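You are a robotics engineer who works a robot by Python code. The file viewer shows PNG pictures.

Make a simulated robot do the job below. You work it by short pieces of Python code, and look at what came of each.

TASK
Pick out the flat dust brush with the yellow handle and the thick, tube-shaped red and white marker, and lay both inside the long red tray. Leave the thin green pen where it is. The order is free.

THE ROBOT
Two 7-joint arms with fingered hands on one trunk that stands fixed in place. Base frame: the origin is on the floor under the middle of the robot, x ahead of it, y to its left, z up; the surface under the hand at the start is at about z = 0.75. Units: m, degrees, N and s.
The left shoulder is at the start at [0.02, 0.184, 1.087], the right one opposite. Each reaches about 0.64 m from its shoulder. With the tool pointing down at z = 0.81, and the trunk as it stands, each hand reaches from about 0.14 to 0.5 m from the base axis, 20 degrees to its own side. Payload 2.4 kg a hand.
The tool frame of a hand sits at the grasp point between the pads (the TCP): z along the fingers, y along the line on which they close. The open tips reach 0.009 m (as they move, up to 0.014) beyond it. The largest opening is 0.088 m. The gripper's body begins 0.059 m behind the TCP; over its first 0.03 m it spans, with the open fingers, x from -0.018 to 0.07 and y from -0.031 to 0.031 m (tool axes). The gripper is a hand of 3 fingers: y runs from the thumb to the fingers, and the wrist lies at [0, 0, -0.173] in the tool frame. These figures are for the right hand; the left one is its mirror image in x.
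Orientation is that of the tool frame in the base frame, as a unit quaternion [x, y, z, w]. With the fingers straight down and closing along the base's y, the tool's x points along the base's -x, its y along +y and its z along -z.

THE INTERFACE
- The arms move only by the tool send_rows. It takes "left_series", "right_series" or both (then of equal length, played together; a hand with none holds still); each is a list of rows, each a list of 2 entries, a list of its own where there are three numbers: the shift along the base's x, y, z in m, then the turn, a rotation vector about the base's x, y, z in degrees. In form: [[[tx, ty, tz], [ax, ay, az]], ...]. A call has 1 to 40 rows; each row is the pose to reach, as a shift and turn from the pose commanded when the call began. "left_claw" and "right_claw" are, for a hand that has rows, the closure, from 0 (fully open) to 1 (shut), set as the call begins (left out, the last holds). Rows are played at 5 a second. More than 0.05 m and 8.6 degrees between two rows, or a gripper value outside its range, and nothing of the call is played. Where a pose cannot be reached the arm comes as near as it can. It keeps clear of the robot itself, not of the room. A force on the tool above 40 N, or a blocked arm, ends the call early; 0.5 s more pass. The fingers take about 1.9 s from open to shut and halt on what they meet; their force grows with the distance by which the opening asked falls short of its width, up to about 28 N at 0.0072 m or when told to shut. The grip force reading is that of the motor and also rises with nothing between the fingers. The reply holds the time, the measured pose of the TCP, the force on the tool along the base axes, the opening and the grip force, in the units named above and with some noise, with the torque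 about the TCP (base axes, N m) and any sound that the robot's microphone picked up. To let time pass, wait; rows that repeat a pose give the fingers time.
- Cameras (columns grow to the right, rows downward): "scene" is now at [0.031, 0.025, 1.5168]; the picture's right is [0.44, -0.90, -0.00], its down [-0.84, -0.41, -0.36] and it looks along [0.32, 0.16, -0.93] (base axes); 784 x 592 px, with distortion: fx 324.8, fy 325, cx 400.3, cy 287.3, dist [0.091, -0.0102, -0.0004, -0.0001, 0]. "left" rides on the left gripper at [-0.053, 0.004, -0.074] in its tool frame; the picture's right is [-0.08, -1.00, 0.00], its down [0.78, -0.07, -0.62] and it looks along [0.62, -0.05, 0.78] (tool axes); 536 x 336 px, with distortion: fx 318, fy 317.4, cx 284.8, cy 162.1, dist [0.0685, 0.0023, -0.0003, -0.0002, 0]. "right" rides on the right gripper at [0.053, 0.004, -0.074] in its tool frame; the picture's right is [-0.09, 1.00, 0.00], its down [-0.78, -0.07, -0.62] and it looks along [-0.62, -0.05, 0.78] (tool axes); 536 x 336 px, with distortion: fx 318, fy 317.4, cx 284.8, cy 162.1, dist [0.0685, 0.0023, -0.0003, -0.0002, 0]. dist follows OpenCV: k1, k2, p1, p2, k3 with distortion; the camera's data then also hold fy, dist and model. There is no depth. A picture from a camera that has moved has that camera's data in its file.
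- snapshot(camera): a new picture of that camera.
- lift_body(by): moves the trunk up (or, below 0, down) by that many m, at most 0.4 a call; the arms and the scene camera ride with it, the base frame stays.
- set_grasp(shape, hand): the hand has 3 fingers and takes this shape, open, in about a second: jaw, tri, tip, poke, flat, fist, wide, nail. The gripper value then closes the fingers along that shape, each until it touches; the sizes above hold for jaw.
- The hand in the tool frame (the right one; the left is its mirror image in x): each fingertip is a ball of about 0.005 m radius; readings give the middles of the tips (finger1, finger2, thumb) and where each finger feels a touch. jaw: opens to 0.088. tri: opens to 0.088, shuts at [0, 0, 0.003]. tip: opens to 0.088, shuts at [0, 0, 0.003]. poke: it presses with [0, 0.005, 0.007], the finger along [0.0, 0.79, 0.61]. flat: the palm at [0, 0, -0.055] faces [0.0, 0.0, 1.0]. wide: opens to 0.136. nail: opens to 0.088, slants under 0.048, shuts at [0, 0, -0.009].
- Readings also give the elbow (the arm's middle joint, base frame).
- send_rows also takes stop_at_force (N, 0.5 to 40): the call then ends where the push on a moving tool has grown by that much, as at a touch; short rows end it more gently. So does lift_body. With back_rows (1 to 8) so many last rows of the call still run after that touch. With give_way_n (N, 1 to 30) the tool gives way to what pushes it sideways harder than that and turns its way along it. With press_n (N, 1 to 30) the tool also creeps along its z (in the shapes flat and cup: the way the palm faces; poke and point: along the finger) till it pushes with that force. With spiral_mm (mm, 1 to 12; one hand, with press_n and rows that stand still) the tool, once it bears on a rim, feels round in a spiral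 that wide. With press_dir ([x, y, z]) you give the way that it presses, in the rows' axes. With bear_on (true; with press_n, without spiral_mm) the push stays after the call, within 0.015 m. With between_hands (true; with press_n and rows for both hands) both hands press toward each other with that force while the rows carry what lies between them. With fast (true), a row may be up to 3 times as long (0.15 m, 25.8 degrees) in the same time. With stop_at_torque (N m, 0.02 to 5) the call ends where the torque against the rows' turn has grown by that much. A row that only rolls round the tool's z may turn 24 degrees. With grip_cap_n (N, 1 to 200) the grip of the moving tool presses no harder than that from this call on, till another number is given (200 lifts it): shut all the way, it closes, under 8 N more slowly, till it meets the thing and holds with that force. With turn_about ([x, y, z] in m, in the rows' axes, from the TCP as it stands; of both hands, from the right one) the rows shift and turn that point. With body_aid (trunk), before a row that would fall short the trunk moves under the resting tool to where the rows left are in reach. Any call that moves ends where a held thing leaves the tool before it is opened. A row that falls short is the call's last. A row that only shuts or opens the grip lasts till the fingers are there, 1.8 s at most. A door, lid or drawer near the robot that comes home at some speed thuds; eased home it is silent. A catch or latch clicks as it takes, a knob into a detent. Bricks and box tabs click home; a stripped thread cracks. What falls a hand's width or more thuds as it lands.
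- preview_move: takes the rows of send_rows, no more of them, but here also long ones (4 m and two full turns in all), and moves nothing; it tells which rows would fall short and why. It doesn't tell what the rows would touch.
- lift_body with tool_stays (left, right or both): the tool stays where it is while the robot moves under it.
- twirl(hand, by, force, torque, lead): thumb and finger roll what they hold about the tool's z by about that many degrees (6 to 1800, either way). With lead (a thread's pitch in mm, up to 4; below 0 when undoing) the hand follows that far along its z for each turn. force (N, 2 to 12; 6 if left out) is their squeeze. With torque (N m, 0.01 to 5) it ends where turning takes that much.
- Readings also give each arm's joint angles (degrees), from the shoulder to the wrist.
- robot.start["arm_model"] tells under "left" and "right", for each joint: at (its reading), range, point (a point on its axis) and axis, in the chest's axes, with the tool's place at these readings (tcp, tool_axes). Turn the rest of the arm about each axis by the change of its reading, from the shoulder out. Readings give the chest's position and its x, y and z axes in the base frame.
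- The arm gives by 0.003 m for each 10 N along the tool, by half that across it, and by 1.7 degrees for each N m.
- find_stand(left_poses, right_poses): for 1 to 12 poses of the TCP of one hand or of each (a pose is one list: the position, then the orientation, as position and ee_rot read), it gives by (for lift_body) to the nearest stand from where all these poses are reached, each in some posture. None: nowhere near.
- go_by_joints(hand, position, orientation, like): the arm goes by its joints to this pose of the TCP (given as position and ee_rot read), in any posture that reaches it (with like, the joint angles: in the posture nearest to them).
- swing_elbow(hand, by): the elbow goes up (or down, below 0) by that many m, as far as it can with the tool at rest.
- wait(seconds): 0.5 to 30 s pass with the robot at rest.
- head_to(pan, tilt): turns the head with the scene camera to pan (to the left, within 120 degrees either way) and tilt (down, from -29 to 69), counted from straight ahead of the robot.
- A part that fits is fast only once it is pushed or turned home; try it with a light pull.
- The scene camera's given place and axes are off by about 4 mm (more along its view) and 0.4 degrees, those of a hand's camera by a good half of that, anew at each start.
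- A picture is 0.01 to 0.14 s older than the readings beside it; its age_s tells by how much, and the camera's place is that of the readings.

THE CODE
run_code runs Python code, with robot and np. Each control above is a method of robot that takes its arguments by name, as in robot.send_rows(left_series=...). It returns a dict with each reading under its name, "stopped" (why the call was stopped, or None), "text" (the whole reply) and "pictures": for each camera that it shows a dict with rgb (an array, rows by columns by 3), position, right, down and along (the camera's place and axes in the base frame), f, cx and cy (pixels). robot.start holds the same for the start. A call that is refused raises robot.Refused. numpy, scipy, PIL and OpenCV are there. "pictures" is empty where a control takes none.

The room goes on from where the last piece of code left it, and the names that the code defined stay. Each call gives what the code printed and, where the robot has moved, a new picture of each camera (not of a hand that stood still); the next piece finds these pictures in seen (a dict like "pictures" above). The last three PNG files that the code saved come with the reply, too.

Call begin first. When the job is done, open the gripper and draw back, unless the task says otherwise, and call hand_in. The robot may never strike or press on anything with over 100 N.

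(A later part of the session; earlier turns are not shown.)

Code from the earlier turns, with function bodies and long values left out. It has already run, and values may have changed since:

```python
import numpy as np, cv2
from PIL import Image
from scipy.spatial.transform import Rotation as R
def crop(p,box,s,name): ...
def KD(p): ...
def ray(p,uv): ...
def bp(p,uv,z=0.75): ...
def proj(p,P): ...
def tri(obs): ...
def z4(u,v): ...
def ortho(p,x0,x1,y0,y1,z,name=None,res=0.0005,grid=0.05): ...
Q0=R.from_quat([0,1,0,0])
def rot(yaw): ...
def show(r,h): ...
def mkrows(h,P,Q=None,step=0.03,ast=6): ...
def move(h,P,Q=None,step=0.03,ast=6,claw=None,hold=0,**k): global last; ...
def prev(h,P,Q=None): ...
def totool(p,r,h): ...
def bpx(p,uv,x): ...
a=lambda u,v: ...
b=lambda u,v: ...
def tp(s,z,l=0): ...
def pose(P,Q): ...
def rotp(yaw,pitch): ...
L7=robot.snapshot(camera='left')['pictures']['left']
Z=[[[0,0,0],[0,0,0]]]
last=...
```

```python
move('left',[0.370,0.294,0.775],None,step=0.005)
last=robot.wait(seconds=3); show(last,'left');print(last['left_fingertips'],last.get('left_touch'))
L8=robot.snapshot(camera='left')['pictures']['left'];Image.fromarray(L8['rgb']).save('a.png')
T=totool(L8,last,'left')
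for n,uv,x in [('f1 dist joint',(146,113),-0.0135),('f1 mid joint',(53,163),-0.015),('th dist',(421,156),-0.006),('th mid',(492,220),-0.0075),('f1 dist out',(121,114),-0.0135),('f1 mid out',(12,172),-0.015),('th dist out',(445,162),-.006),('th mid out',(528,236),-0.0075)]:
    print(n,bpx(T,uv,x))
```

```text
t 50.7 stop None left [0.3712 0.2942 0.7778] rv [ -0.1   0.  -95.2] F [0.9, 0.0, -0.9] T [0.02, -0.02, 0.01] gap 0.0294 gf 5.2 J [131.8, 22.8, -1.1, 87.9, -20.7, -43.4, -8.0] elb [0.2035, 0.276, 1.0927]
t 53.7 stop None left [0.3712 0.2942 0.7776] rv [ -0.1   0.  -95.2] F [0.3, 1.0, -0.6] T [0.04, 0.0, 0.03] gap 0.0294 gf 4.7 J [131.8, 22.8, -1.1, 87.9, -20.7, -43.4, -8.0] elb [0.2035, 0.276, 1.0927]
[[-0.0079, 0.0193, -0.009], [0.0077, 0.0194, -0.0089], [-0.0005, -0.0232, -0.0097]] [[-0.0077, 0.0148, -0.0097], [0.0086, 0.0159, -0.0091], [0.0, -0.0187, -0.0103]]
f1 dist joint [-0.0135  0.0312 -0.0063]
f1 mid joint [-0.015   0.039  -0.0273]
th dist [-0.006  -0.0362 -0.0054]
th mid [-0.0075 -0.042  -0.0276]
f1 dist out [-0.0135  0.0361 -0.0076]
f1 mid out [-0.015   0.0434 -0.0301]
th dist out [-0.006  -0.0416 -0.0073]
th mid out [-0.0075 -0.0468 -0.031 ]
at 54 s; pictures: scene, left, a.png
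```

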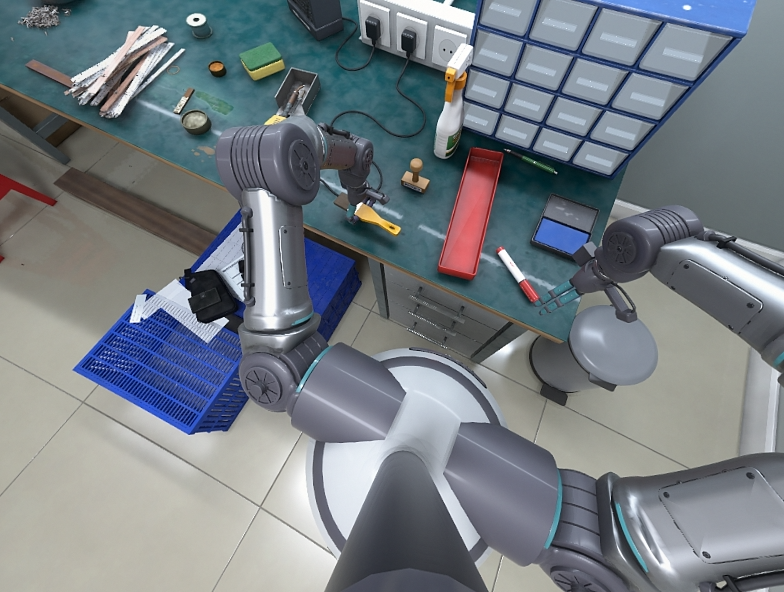

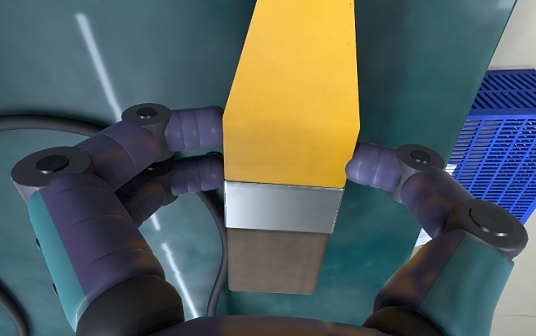

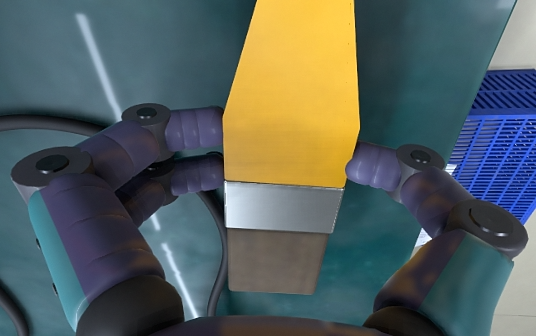

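```python
ims=[]
for sh in ['tip','tri','jaw']:
    last=robot.set_grasp(shape=sh,hand='right')
    row=[]
    for c in [0.64,0.78]:
        last=robot.send_rows(right_series=Z*3,right_claw=c)
        print(sh,c,last['right_finger_gap'],last['right_fingertips'])
        row.append(robot.snapshot(camera='right')['pictures']['right']['rgb'])
    ims.append(np.hstack(row))
Image.fromarray(np.vstack(ims)).save('a.png')
show(last,'left');print(last['left_fingertips'],last.get('left_touch'))
```

```text
tip 0.64 0.0312 [[0.0083, 0.0208, 0.004], [-0.0079, 0.0211, 0.0037], [0.0003, -0.0213, 0.002]]
tip 0.78 0.0195 [[0.0081, 0.0143, 0.0034], [-0.0084, 0.0153, 0.003], [0.0005, -0.0152, 0.002]]
tri 0.64 0.0309 [[0.0087, 0.0199, 0.0026], [-0.0075, 0.0195, 0.003], [-0.0007, -0.0218, 0.0034]]
tri 0.78 0.0202 [[0.0076, 0.0149, 0.0029], [-0.0086, 0.0151, 0.0027], [-0.0004, -0.0147, 0.0025]]
jaw 0.64 0.0315 [[0.0081, 0.0191, 0.0025], [-0.0077, 0.0211, 0.0028], [-0.0001, -0.0215, 0.0031]]
jaw 0.78 0.0191 [[0.0076, 0.0154, 0.0026], [-0.0079, 0.0136, 0.0033], [0.0006, -0.0159, 0.0033]]
t 66.7 stop None left [0.3712 0.2942 0.7776] rv [ -0.1   0.  -95.2] F [-1.3, 0.4, -0.5] T [0.0, -0.02, -0.01] gap 0.0294 gf 5.2 J [131.8, 22.8, -1.1, 87.9, -20.7, -43.4, -8.0] elb [0.2035, 0.276, 1.0927]
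[[-0.0079, 0.0193, -0.009], [0.0077, 0.0194, -0.0089], [-0.0005, -0.0232, -0.0097]] [[-0.0085, 0.0148, -0.0084], [0.0072, 0.0162, -0.0092], [-0.0004, -0.0191, -0.0107]]
at 67 s; pictures: scene, right, a.png
```

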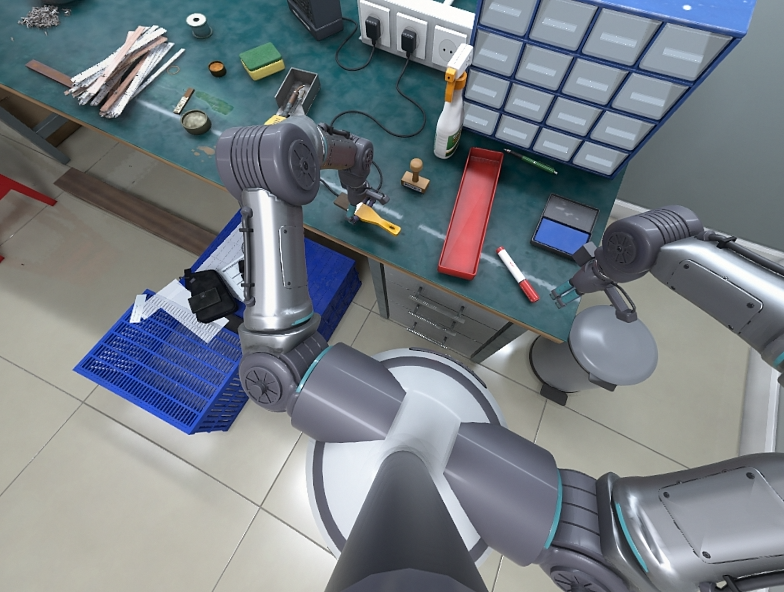

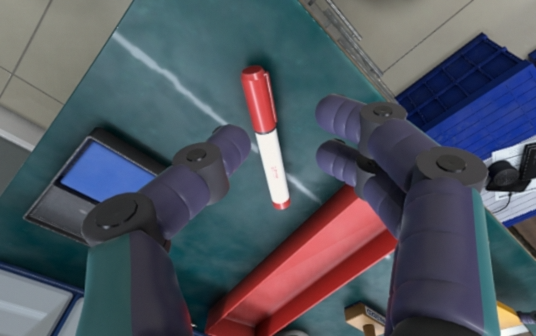

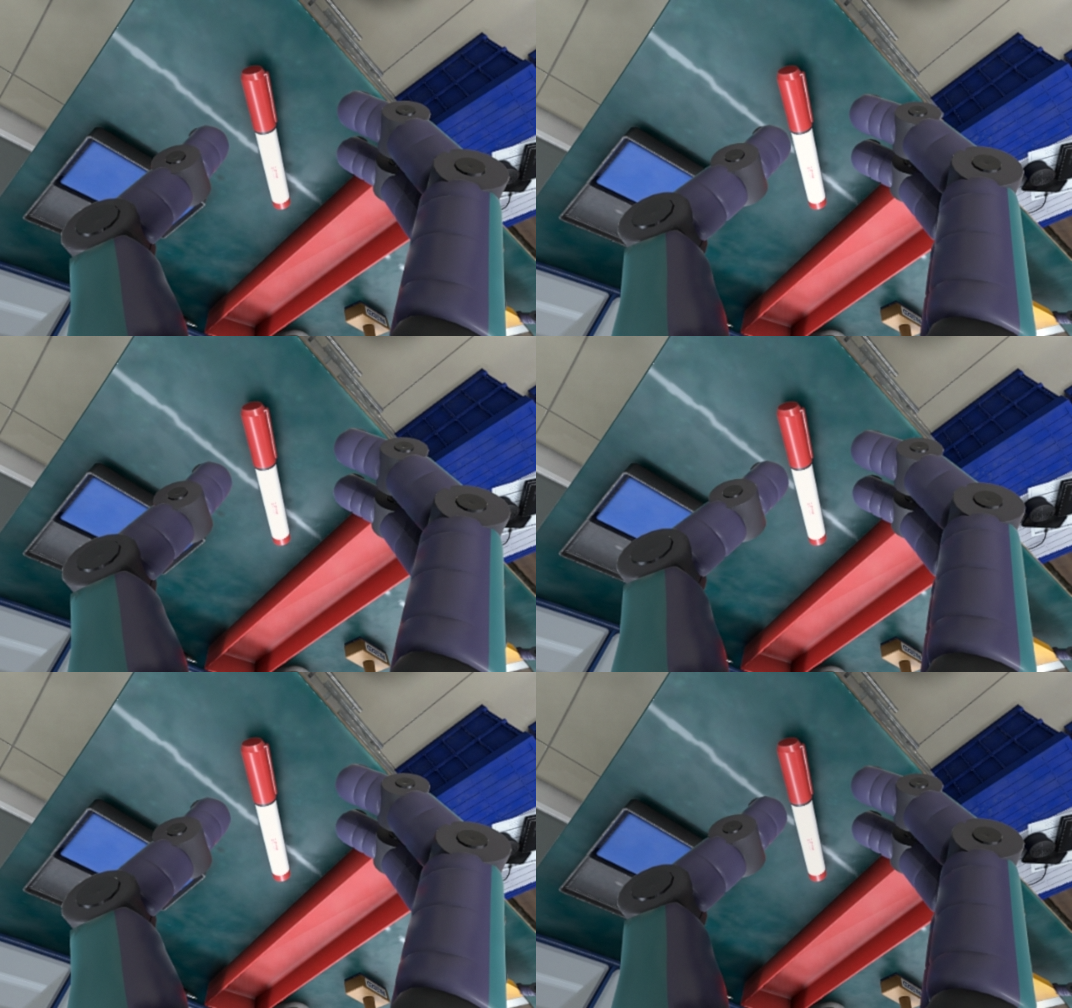

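```python
def rotq(yaw,pitch,flip=180): return R.from_euler('z',yaw,degrees=True)*R.from_euler('y',-pitch,degrees=True)*R.from_euler('z',flip,degrees=True)*Q0
def mv(h,P,Q=None,**k):
    r=move(h,P,Q,**k)
    if r['stopped']: raise RuntimeError(r['text'])
    return r
mv('left',[0.375,0.292,0.802],None,step=0.006)
mv('left',[0.405,0.19,0.802],rotq(10.5,0),step=0.008,ast=3)
print(last['left_fingertips'],last.get('left_touch'))
prev('left',tp(0.155,0.779),rotq(10.5,16))
```

```text
t 68.2 stop None left [0.3752 0.2927 0.8025] rv [ -0.1   0.  -95.2] F [-0.7, 1.1, -0.2] T [-0.02, 0.02, 0.01] gap 0.0294 gf 4.4 J [135.0, 22.1, -0.9, 86.5, -20.0, -48.0, -8.3] elb [0.1962, 0.2753, 1.1037]
t 73.6 stop None left [0.4036 0.1894 0.8007] rv [  -0.2   -0.7 -169.7] F [0.6, -0.1, 0.2] T [-0.02, 0.0, 0.0] gap 0.0287 gf 5.0 J [126.8, 17.8, 21.9, 81.4, -34.7, -54.2, -57.8] elb [0.2209, 0.2484, 1.0819]
[[-0.0085, 0.0189, -0.0076], [0.0083, 0.0199, -0.0084], [-0.0005, -0.0231, -0.0087]] [[-0.0081, 0.0144, -0.0076], [0.0082, 0.0156, -0.0081], [-0.0006, -0.0188, -0.0088]]
every row is in reach
left fingertips at the last pose, as now bent (base frame): [[0.48, 0.054, 0.784], [0.495, 0.056, 0.789], [0.48, 0.095, 0.788]]
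at 74 s; pictures: scene, left
```

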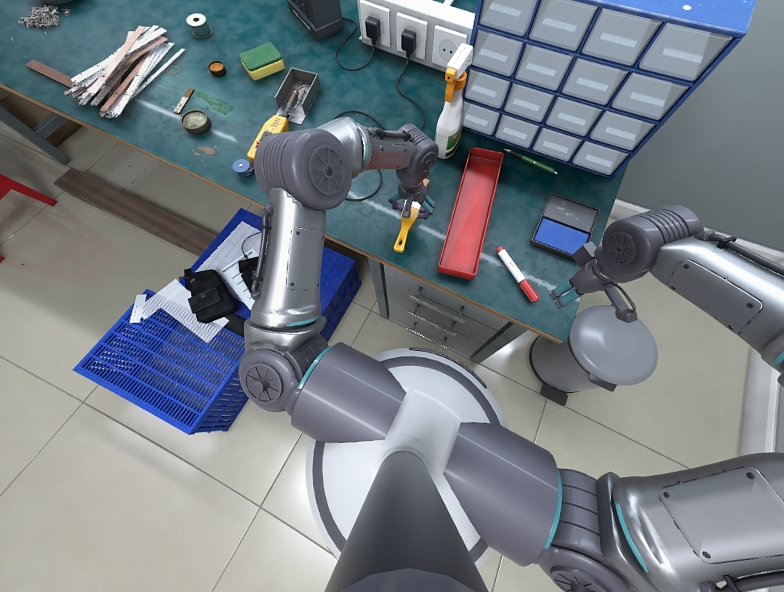

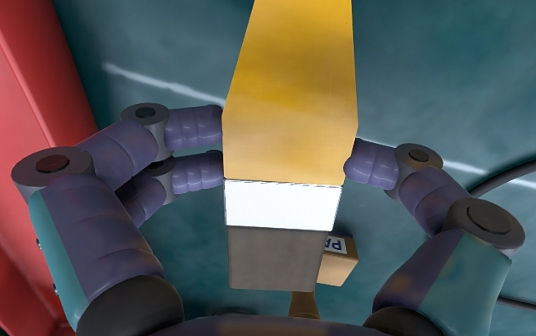

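```python
mv('left',tp(0.085,0.804,0.04),rotq(10.5,0),step=0.01)
mv('left',tp(0.118,0.803,-0.002),rotq(10.5,2),step=0.008)
mv('left',tp(0.152,0.797,-0.002),rotq(10.5,14),step=0.006,ast=2)
print(last['left_fingertips'],last.get('left_touch'))
L9=robot.snapshot(camera='left')['pictures']['left'];R3=robot.snapshot(camera='right')['pictures']['right'];S1=robot.snapshot(camera='scene')['pictures']['scene']
ortho(L9,0.42,0.7,0.0,0.18,0.781,'a.png',res=0.0003,grid=0.02)
crop(R3,(180,100,500,336),3,'b.png');crop(S1,(400,130,560,300),6,'c.png')
```

```text
t 75.8 stop None left [0.4103 0.0997 0.8024] rv [   0.5    0.5 -169.4] F [0.2, -0.2, -0.7] T [0.0, -0.02, -0.03] gap 0.0287 gf 5.2 J [123.4, 3.5, 27.1, 74.3, -30.0, -56.5, -48.9] elb [0.2318, 0.1889, 1.0781]
t 77.6 stop None left [0.4503 0.0661 0.8059] rv [   2.2    0.5 -169.4] F [-0.2, -0.4, -0.9] T [0.0, -0.01, -0.01] gap 0.0287 gf 4.9 J [112.2, -5.1, 29.1, 47.5, -27.9, -68.1, -52.6] elb [0.2477, 0.1488, 1.0338]
t 79.3 stop None left [0.4839 0.0716 0.7947] rv [  21.     1.9 -168.4] F [-0.2, 0.2, -0.5] T [0.03, 0.01, -0.02] gap 0.0292 gf 4.9 J [112.3, -6.6, 24.7, 50.4, -32.8, -53.9, -48.6] elb [0.248, 0.1442, 1.0344]
[[-0.0076, 0.0188, -0.0089], [0.0077, 0.0185, -0.0088], [0.0006, -0.0222, -0.0091]] [[-0.0082, 0.0151, -0.0082], [0.0086, 0.0154, -0.0088], [-0.0005, -0.0192, -0.0092]]
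at 79 s; pictures: scene, left, a.png, b.png, c.png
```

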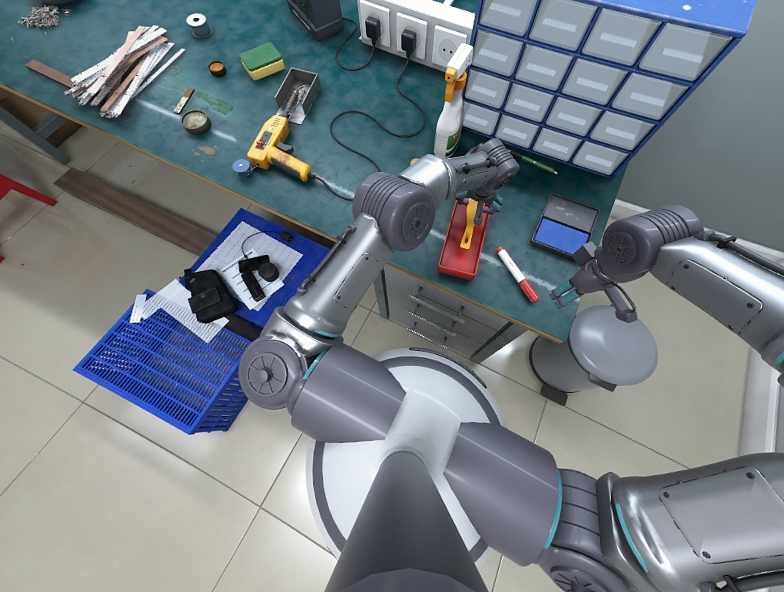

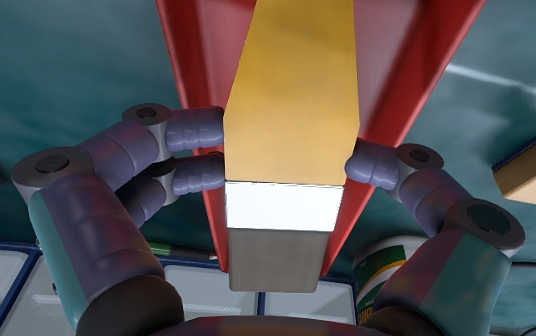

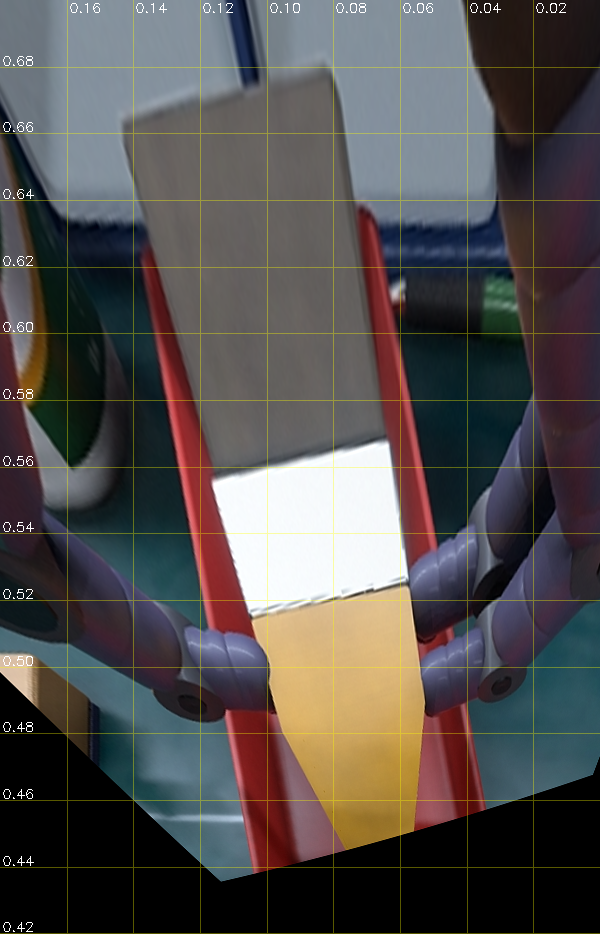

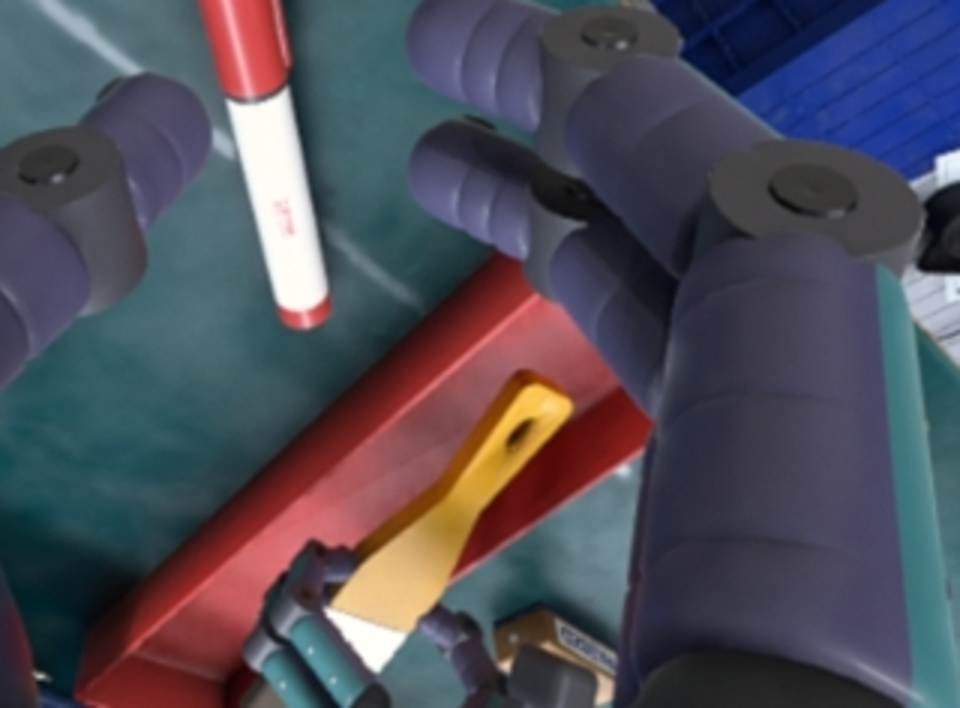

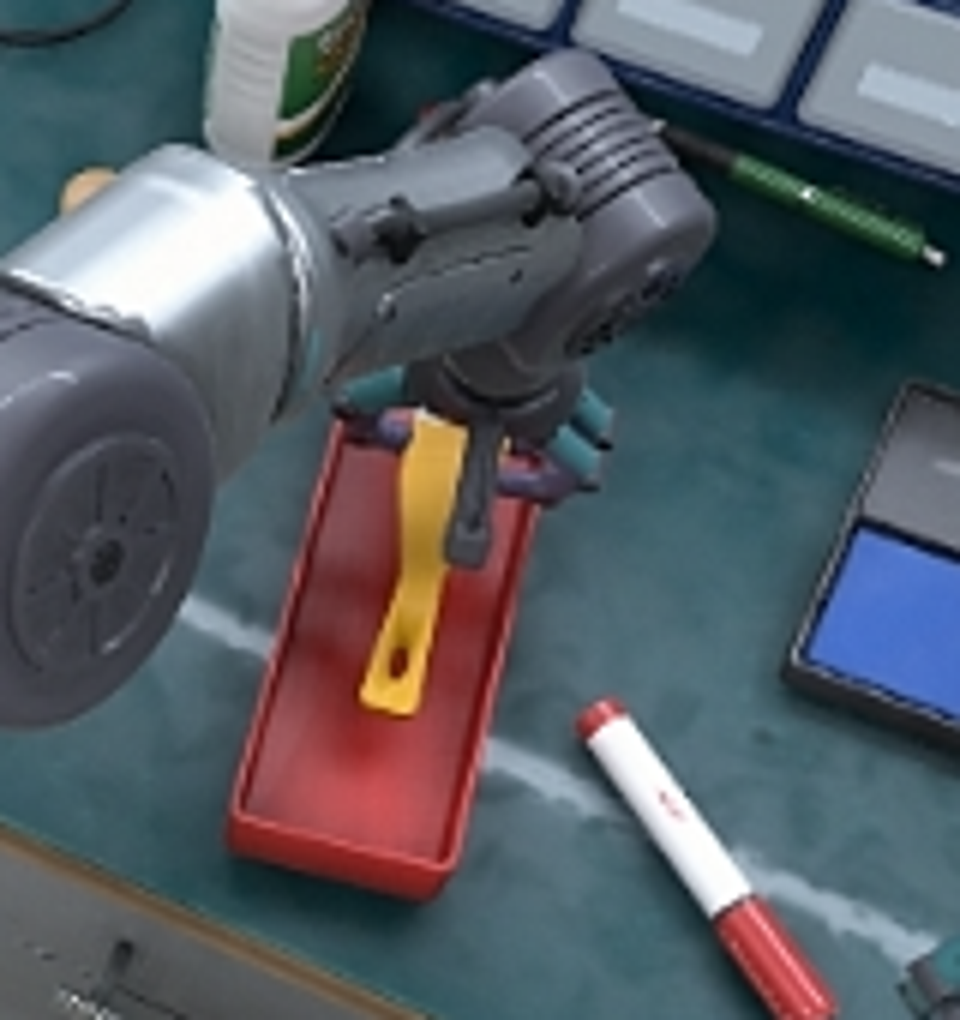

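```python
move('left',tp(0.155,0.777,-0.0015),rotq(10.5,14),step=0.002,stop_at_force=2)
print(last['left_fingertips'],last.get('left_touch'))
L9=robot.snapshot(camera='left')['pictures']['left'];R3=robot.snapshot(camera='right')['pictures']['right'];S1=robot.snapshot(camera='scene')['pictures']['scene']
crop(R3,(220,180,440,336),5,'b.png');crop(S1,(400,130,560,300),6,'c.png')
```

```text
t 81.5 stop None left [0.4867 0.0732 0.777 ] rv [  21.     1.9 -168.4] F [-0.2, -0.1, -1.0] T [0.02, -0.01, 0.02] gap 0.0292 gf 5.2 J [108.9, -6.9, 24.0, 48.1, -33.1, -52.7, -49.1] elb [0.2521, 0.1458, 1.0219]
[[-0.0076, 0.0188, -0.0089], [0.0077, 0.0185, -0.0088], [0.0006, -0.0222, -0.0091]] [[-0.0076, 0.0147, -0.0087], [0.0081, 0.0161, -0.0093], [0.0003, -0.0191, -0.0085]]
at 82 s; pictures: scene, left, b.png, c.png
```

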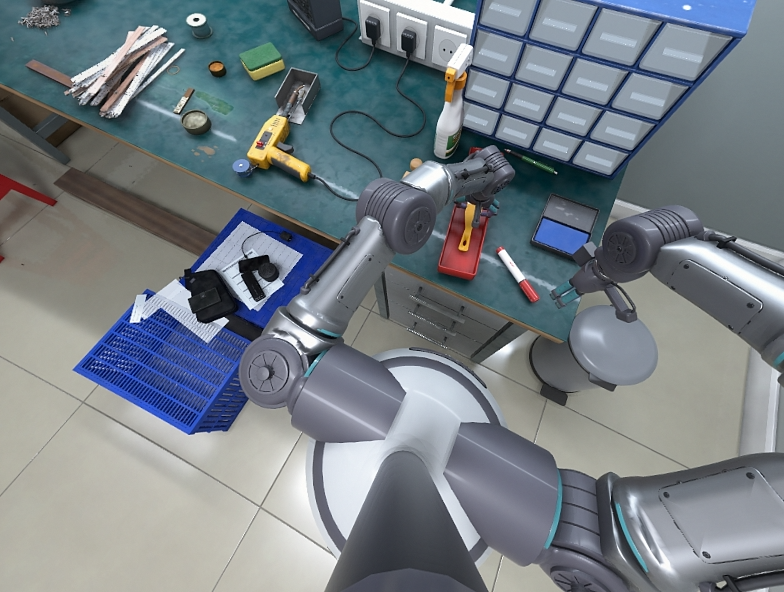

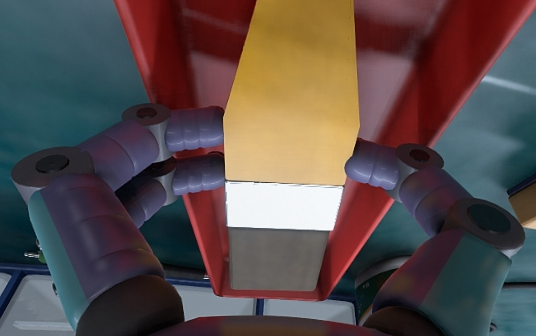

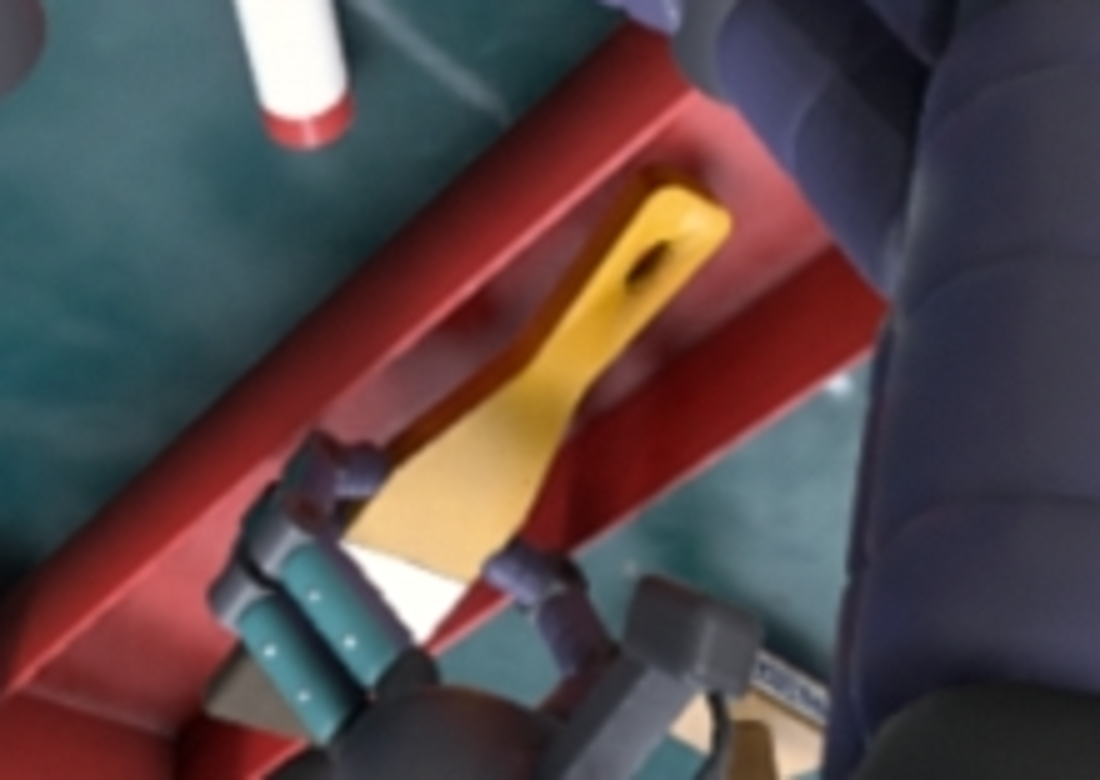

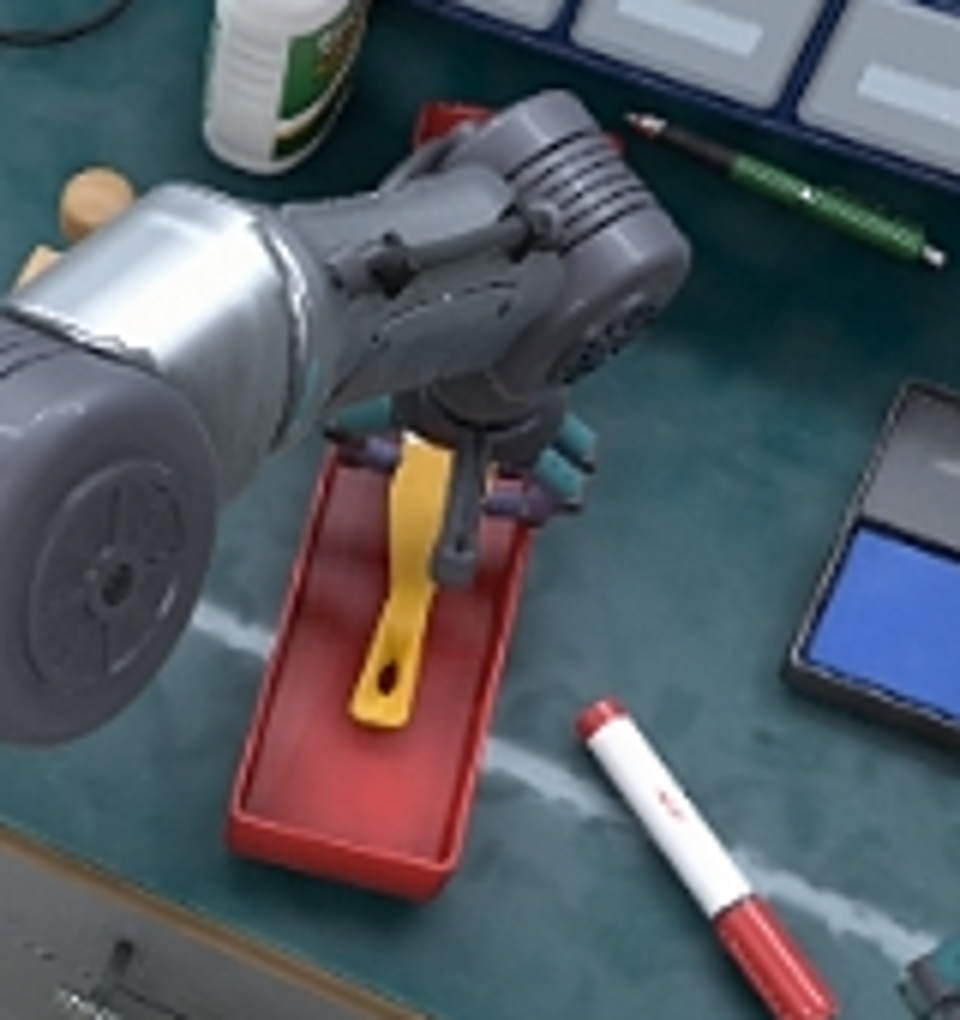

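```python
last=robot.send_rows(left_series=[[[0,0,-0.001],[0,0,0]],[[0,0,-0.002],[0,0,0]]],stop_at_force=2); show(last,'left');print(last.get('left_touch'))
last=robot.send_rows(left_series=Z*5,left_claw=0.52); show(last,'left');print(last['text'][-200:],last.get('left_touch'))
Image.fromarray(robot.snapshot(camera='left')['pictures']['left']['rgb']).save('a.png')
mv('left',tp(0.14,0.81,-0.0015),None,step=0.01)
mv('left',tp(0.07,0.83,0),rotq(10.5,10),step=0.02)
L10=robot.snapshot(camera='left')['pictures']['left']
ortho(L10,0.32,0.68,-0.02,0.18,0.76,'b.png',res=0.0004,grid=0.02)
```

```text
t 82.4 stop None left [0.4853 0.0742 0.777 ] rv [  21.     1.9 -168.4] F [0.5, -0.5, -0.8] T [0.0, -0.03, -0.03] gap 0.0292 gf 4.7 J [109.1, -6.8, 23.9, 48.8, -33.2, -52.2, -48.8] elb [0.2495, 0.1443, 1.0228]
[[-0.009, 0.0151, -0.0088], [0.0079, 0.0164, -0.0091], [-0.0002, -0.0191, -0.0099]]
t 84.5 stop None left [0.4855 0.0743 0.7768] rv [  21.     1.9 -168.4] F [0.2, -0.8, 0.6] T [-0.03, -0.03, -0.02] gap 0.041 gf 0.1 J [109.0, -6.8, 23.9, 48.6, -33.2, -52.2, -48.9] elb [0.2495, 0.1443, 1.0228]
[130.0, -240.0]
trunk travel left (down, up): [-0.18, 0.65]
chest position: [0.0002, 0.0003, 0.9658]
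chest axes: [[1.0, 0.0, -0.0003], [0.0, 1.0, 0.0], [0.0003, 0.0, 1.0]]
head pan, tilt: [26.2, 68.8] None
t 85.7 stop None left [0.4733 0.07   0.8078] rv [  21.1    1.9 -168.2] F [-0.1, 0.3, -0.5] T [0.01, 0.0, -0.02] gap 0.041 gf 0.1 J [117.6, -6.0, 24.6, 57.7, -32.3, -52.1, -46.5] elb [0.2433, 0.1475, 1.0542]
t 87.0 stop None left [0.4033 0.0582 0.8338] rv [  14.8    1.4 -168.9] F [0.1, 0.4, -1.0] T [-0.01, -0.01, 0.01] gap 0.041 gf 0.2 J [133.0, -3.0, 28.8, 83.7, -33.0, -48.0, -37.0] elb [0.2093, 0.1601, 1.1144]
at 87 s; pictures: scene, left, a.png, b.png
```

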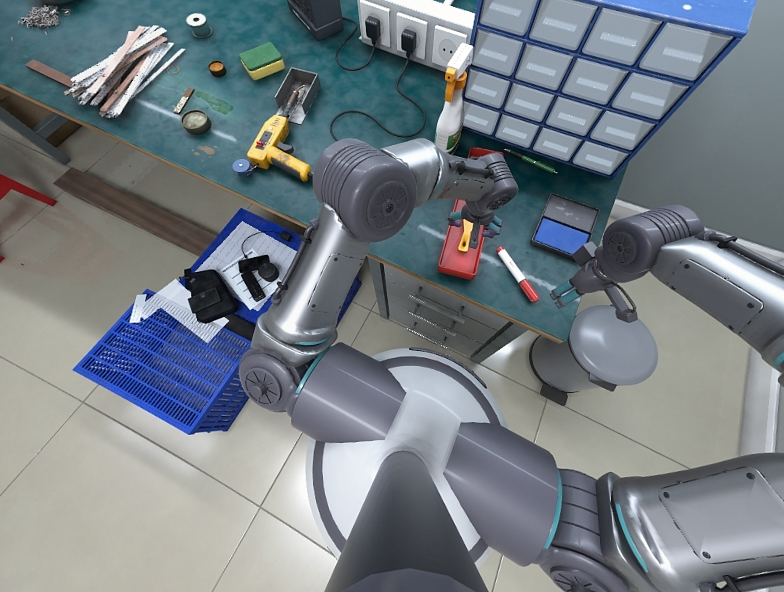

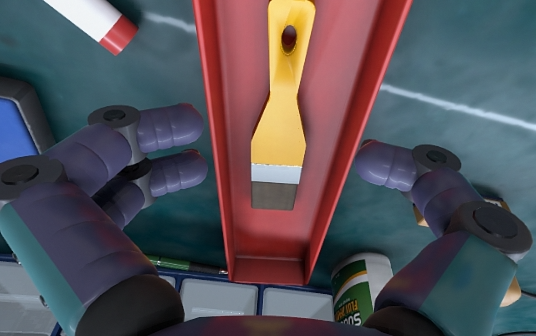

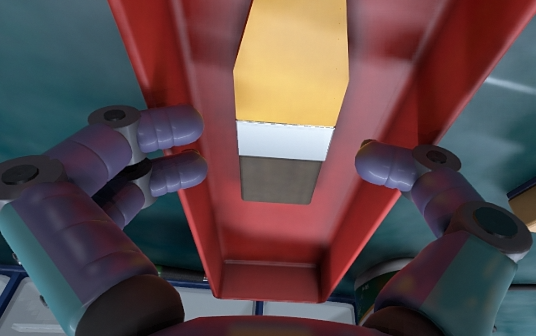

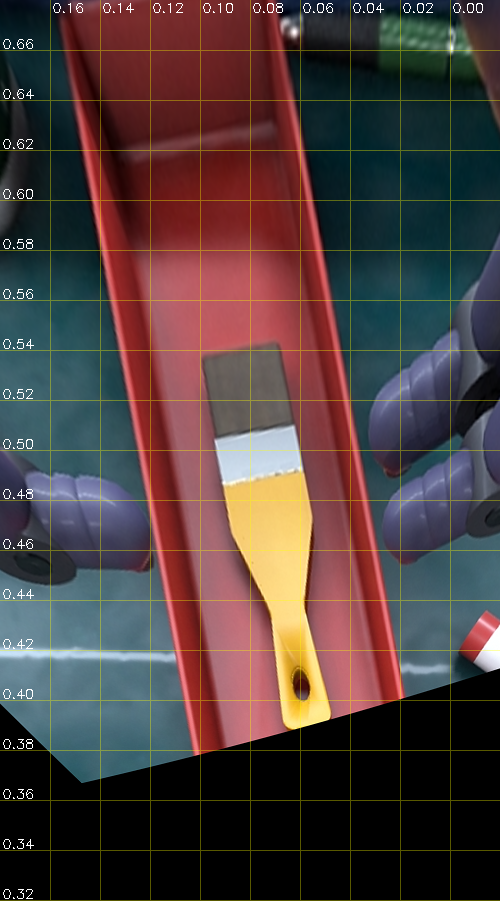

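```python
last=robot.set_grasp(shape='jaw',hand='left')
mv('left',tp(0.032,0.80,0.003),rotq(10.5,0),step=0.01,claw=0.98,hold=6)
print(last['left_fingertips'])
L11=robot.snapshot(camera='left')['pictures']['left'];Image.fromarray(L11['rgb']).save('a.png')
ortho(L11,0.32,0.56,-0.02,0.14,0.759,'b.png',res=0.0003,grid=0.02)
```

```text
t 90.8 stop None left [0.3646 0.0536 0.7972] rv [  -0.2   -0.5 -169.7] F [-0.9, -0.6, -1.2] T [0.0, 0.0, -0.02] gap 0.0164 gf 0.0 J [128.9, -1.2, 30.3, 87.8, -30.0, -48.9, -37.9] elb [0.2193, 0.1657, 1.0976]
[[-0.0085, 0.0109, 0.0027], [0.0076, 0.0107, 0.0027], [-0.0004, -0.0183, 0.0029]]
at 91 s; pictures: scene, left, a.png, b.png
```

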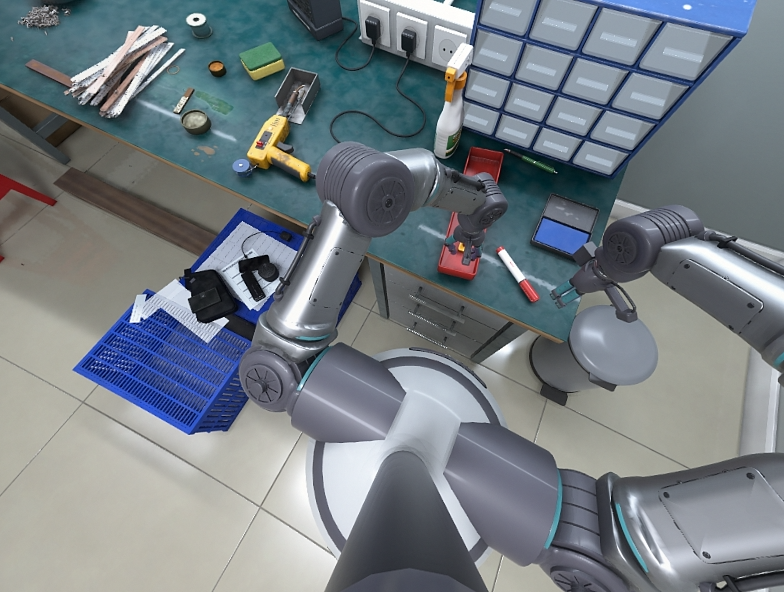

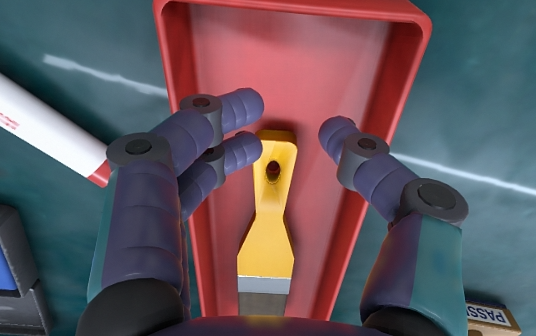

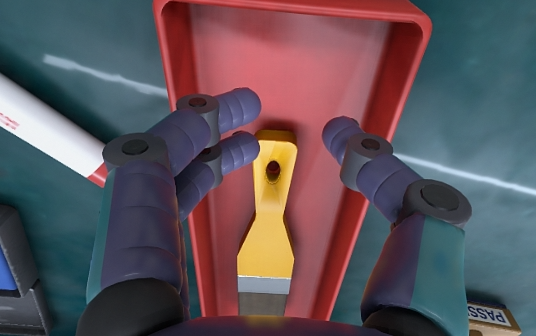

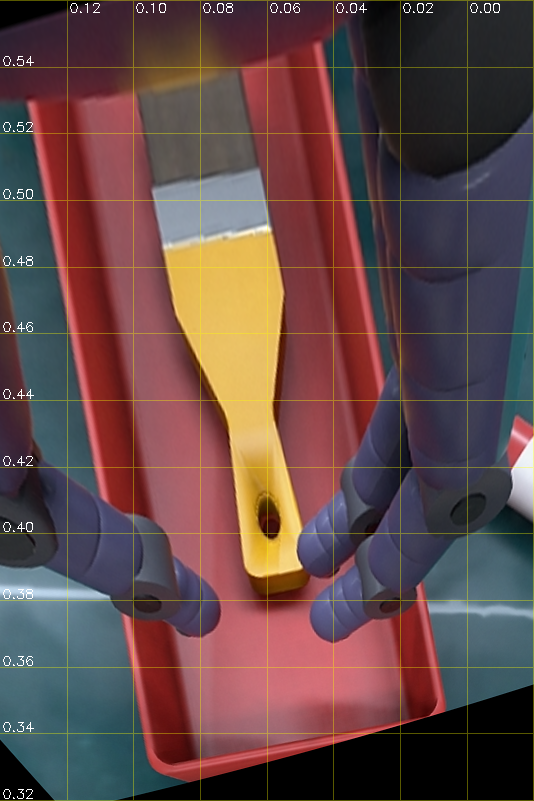

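```python
last=robot.send_rows(left_series=Z*4,left_claw=1.0,grip_cap_n=8); show(last,'left');print(last['left_fingertips'])
move('left',tp(0.031,0.772,0.004),rotq(10.5,0),step=0.005,stop_at_force=2.5)
if not last['stopped']:
    move('left',tp(0.031,0.757,0.004),rotq(10.5,0),step=0.0015,stop_at_force=2.0)
print(last['left_fingertips'],last.get('left_touch'))
```

```text
t 92.2 stop None left [0.3646 0.0536 0.7972] rv [  -0.2   -0.5 -169.7] F [0.8, 0.3, -0.2] T [-0.02, 0.01, 0.03] gap 0.0 gf 7.8 J [128.9, -1.2, 30.3, 87.8, -30.0, -48.9, -37.9] elb [0.2193, 0.1657, 1.0976]
[[-0.0076, -0.0013, 0.0023], [0.0087, -0.0019, 0.0033], [0.0003, -0.002, 0.002]]
t 94.0 stop None left [0.3619 0.0559 0.772 ] rv [  -0.3    0.3 -169.6] F [-0.1, 0.4, -0.1] T [0.01, 0.01, -0.03] gap 0.0 gf 8.0 J [125.5, -2.5, 28.4, 88.2, -31.1, -45.2, -37.1] elb [0.227, 0.1596, 1.0866]
t 96.4 stop stopped in row 9 (left hand): the force on the tool changed by as much as was asked; the commanded pose now lies on the row's line, as far along as the tool got left [0.3644 0.0561 0.7625] rv [  -0.3    0.3 -169.6] F [1.6, 0.1, 1.6] T [-0.05, -0.01, 0.01] gap 0.0 gf 8.2 J [123.8, -2.9, 27.7, 87.2, -31.5, -44.2, -37.3] elb [0.2304, 0.1583, 1.0784]
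[[-0.0079, -0.0007, 0.0018], [0.0081, -0.0003, 0.0032], [-0.0002, -0.0011, 0.0014]] None
at 96 s; pictures: scene, left
```

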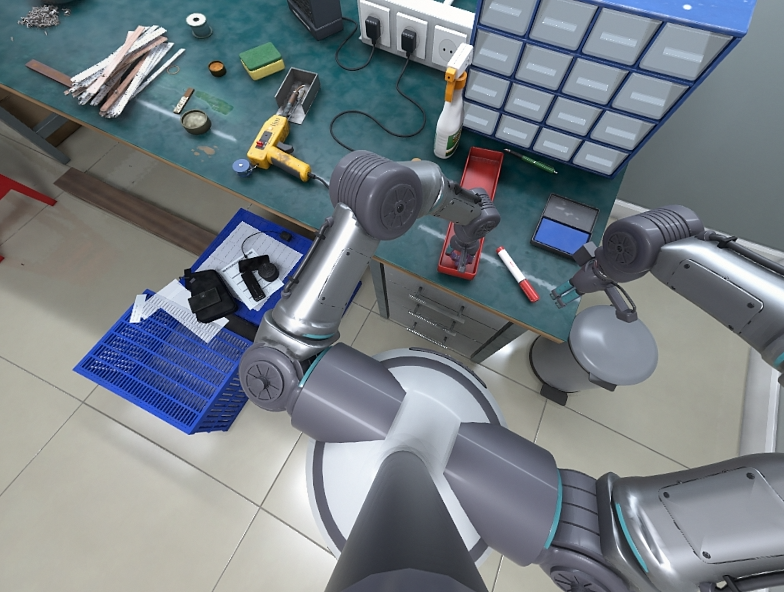

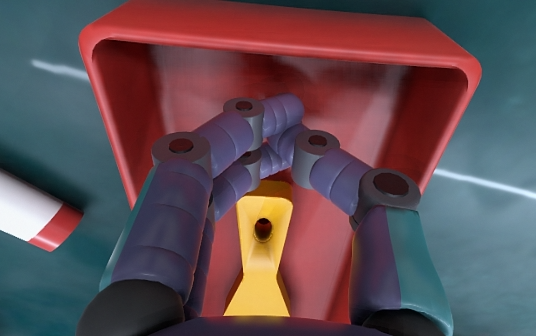

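```python
move('left',tp(0.032,0.7648,0.001),rotq(10.5,0),step=0.002,hold=1)
print(last.get('left_touch'))
move('left',tp(0.085,0.7645,0.001),rotq(10.5,0),step=0.004,stop_at_force=2.5)
print(last['left_fingertips'],last.get('left_touch'))
```

```text
t 97.3 stop None left [0.3662 0.0537 0.7643] rv [   0.7   -0.2 -169. ] F [0.7, 0.2, 0.6] T [0.01, -0.02, 0.01] gap 0.0 gf 8.2 J [124.4, -3.3, 27.9, 87.4, -31.2, -43.7, -36.4] elb [0.2313, 0.1592, 1.0831]
None
t 100.3 stop None left [0.4179 0.0602 0.764 ] rv [   0.    -0.2 -169.4] F [0.3, 0.6, -0.2] T [0.03, 0.0, 0.02] gap 0.0 gf 8.2 J [114.3, -3.1, 28.7, 65.2, -30.2, -55.6, -45.9] elb [0.2454, 0.1586, 1.0403]
[[-0.008, -0.0012, 0.0026], [0.0083, -0.0008, 0.0032], [-0.0002, -0.0011, 0.0014]] None
at 100 s; pictures: scene, left
```

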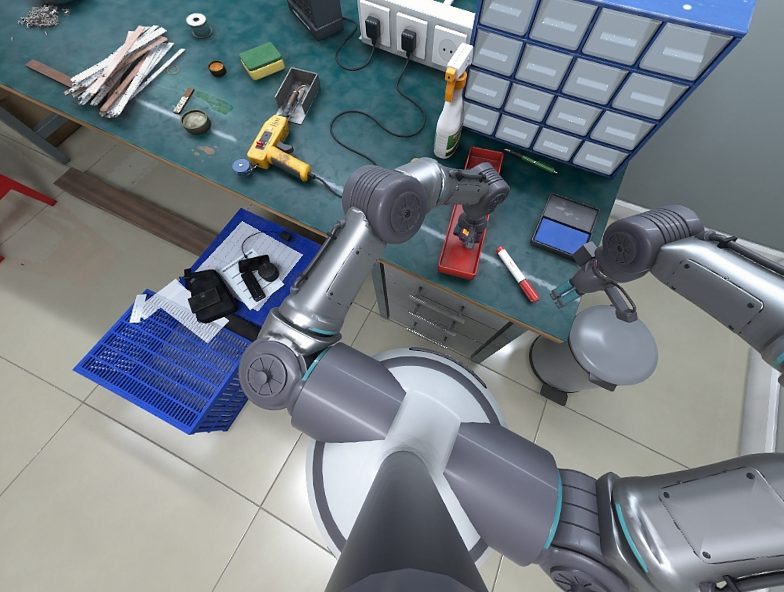

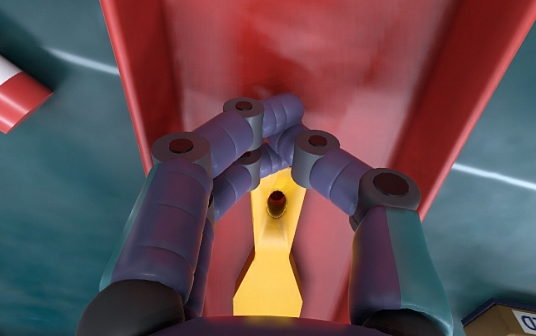

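```python
prev('left',tp(0.13,0.765,0.002),rotq(10.5,6))
move('left',tp(0.13,0.7652,0.002),rotq(10.5,6),step=0.003,stop_at_force=2.5)
print(last.get('left_touch'))
mv('left',tp(0.122,0.768,0.002),None,step=0.004)
mv('left',tp(0.11,0.82,0.002),None,step=0.012)
last=robot.send_rows(left_series=Z*3,left_claw=0.3)
L12=robot.snapshot(camera='left')['pictures']['left']
ortho(L12,0.42,0.70,-0.02,0.18,0.759,'b.png',res=0.0003,grid=0.02)
```

```text
every row is in reach
left fingertips at the last pose, as now bent (base frame): [[0.452, 0.073, 0.762], [0.468, 0.076, 0.764], [0.46, 0.074, 0.765]]
t 103.9 stop None left [0.4601 0.0727 0.766 ] rv [   8.5    1.  -169.7] F [0.1, -0.4, -0.9] T [-0.02, -0.03, -0.04] gap 0.0 gf 7.5 J [108.4, -4.8, 27.2, 50.3, -31.8, -58.2, -50.7] elb [0.2526, 0.1542, 1.0196]
None
t 104.7 stop None left [0.4545 0.0711 0.7681] rv [   8.7    1.2 -169.5] F [0.0, 0.6, -0.1] T [-0.01, 0.0, 0.0] gap 0.0 gf 7.3 J [110.6, -4.6, 27.0, 54.5, -31.8, -56.5, -49.1] elb [0.2484, 0.1529, 1.0267]
t 106.2 stop None left [0.4414 0.067  0.8189] rv [   8.7    1.2 -169.5] F [-0.5, 0.3, -0.5] T [-0.04, -0.02, 0.0] gap 0.0 gf 8.0 J [120.5, -3.3, 28.6, 61.8, -30.1, -59.6, -47.7] elb [0.2365, 0.1595, 1.0643]
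at 108 s; pictures: scene, left, b.png
```

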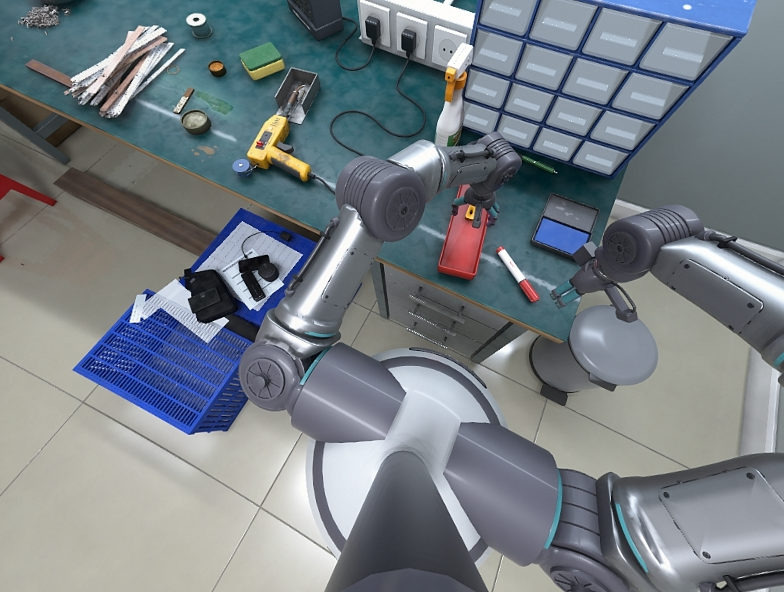

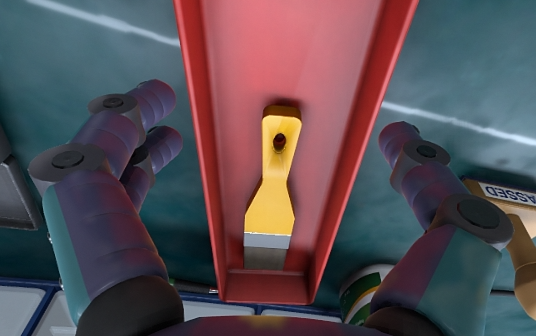

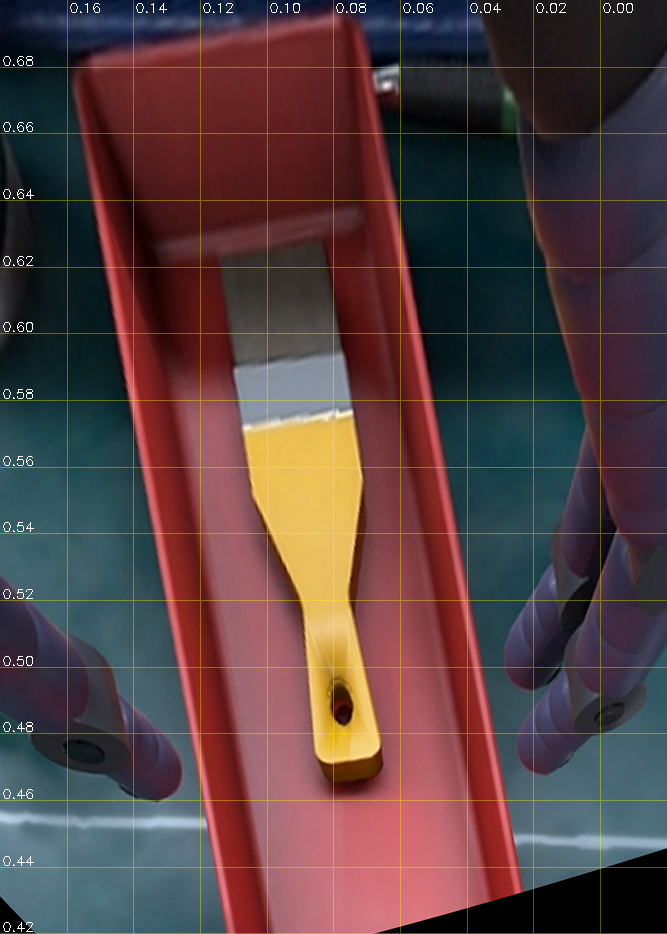

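```python
last=robot.send_rows(left_series=Z*4,left_claw=1.0,grip_cap_n=8); show(last,'left')
mv('left',tp(0.115,0.775,0.002),rotq(10.5,8),step=0.008)
move('left',tp(0.117,0.7655,0.002),rotq(10.5,8),step=0.002,stop_at_force=2.5)
move('left',tp(0.1385,0.7655,0.002),rotq(10.5,8),step=0.003,stop_at_force=2.5)
mv('left',tp(0.128,0.769,0.002),None,step=0.004)
mv('left',tp(0.11,0.82,0.002),None,step=0.012)
last=robot.send_rows(left_series=Z*3,left_claw=0.0)
L12=robot.snapshot(camera='left')['pictures']['left']
ortho(L12,0.42,0.70,-0.02,0.18,0.759,'b.png',res=0.0003,grid=0.02)
mv('left',tp(0.04,0.88,0.03),rotq(10.5,0),step=0.025)
mv('left',[0.33,0.29,0.92],rot(-150),step=0.03)
```

```text
t 111.4 stop None left [0.4415 0.0671 0.8188] rv [   8.7    1.2 -169.5] F [0.1, 0.0, -0.4] T [0.05, -0.01, 0.03] gap 0.0 gf 8.4 J [120.4, -3.2, 28.6, 61.8, -30.1, -59.5, -47.7] elb [0.2365, 0.1595, 1.0643]
t 113.0 stop None left [0.4453 0.0687 0.777 ] rv [  11.4    0.3 -169.5] F [-0.2, -0.2, -0.2] T [0.0, 0.0, 0.01] gap 0.0 gf 8.3 J [115.4, -4.2, 25.9, 62.7, -32.0, -51.4, -46.2] elb [0.2443, 0.1555, 1.0461]
t 114.7 stop None left [0.4498 0.07   0.7641] rv [  11.9    1.5 -169. ] F [1.3, 0.3, 0.0] T [0.03, -0.02, 0.02] gap 0.0 gf 7.9 J [113.2, -5.1, 25.0, 60.8, -32.4, -50.9, -45.7] elb [0.2458, 0.1474, 1.0359]
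t 116.6 stop None left [0.469  0.0741 0.7652] rv [  12.1    1.2 -169. ] F [0.2, -0.2, 0.4] T [-0.03, -0.01, -0.01] gap 0.0 gf 8.4 J [107.9, -5.5, 25.9, 48.8, -31.6, -56.5, -50.5] elb [0.2531, 0.1485, 1.0171]
t 117.7 stop None left [0.4603 0.0716 0.7699] rv [  12.1    1.2 -169. ] F [0.3, 0.2, -0.8] T [0.02, 0.03, -0.01] gap 0.0 gf 7.7 J [111.3, -5.1, 25.7, 55.1, -31.7, -54.1, -48.2] elb [0.2517, 0.1531, 1.0292]
t 119.0 stop None left [0.4415 0.0658 0.8205] rv [  12.1    1.2 -169. ] F [-0.4, -0.1, -0.7] T [-0.02, 0.0, 0.03] gap 0.0 gf 7.7 J [122.7, -3.8, 27.2, 65.4, -30.0, -55.7, -45.9] elb [0.2342, 0.1572, 1.0719]
t 121.9 stop None left [0.367  0.0842 0.8811] rv [   0.3   -0.3 -169.3] F [0.1, 0.2, -0.5] T [0.02, -0.01, -0.01] gap 0.0882 gf 0.1 J [140.1, 6.0, 31.9, 86.6, -27.2, -62.5, -43.8] elb [0.1886, 0.194, 1.133]
t 123.8 stop None left [0.3308 0.2901 0.9175] rv [  -0.2   -0.3 -150.2] F [-1.0, 0.0, 0.4] T [-0.01, 0.04, 0.02] gap 0.0882 gf 0.1 J [159.3, 32.2, 7.0, 94.5, -34.8, -69.4, -51.3] elb [0.1158, 0.3077, 1.1477]
at 124 s; pictures: scene, left, b.png
```

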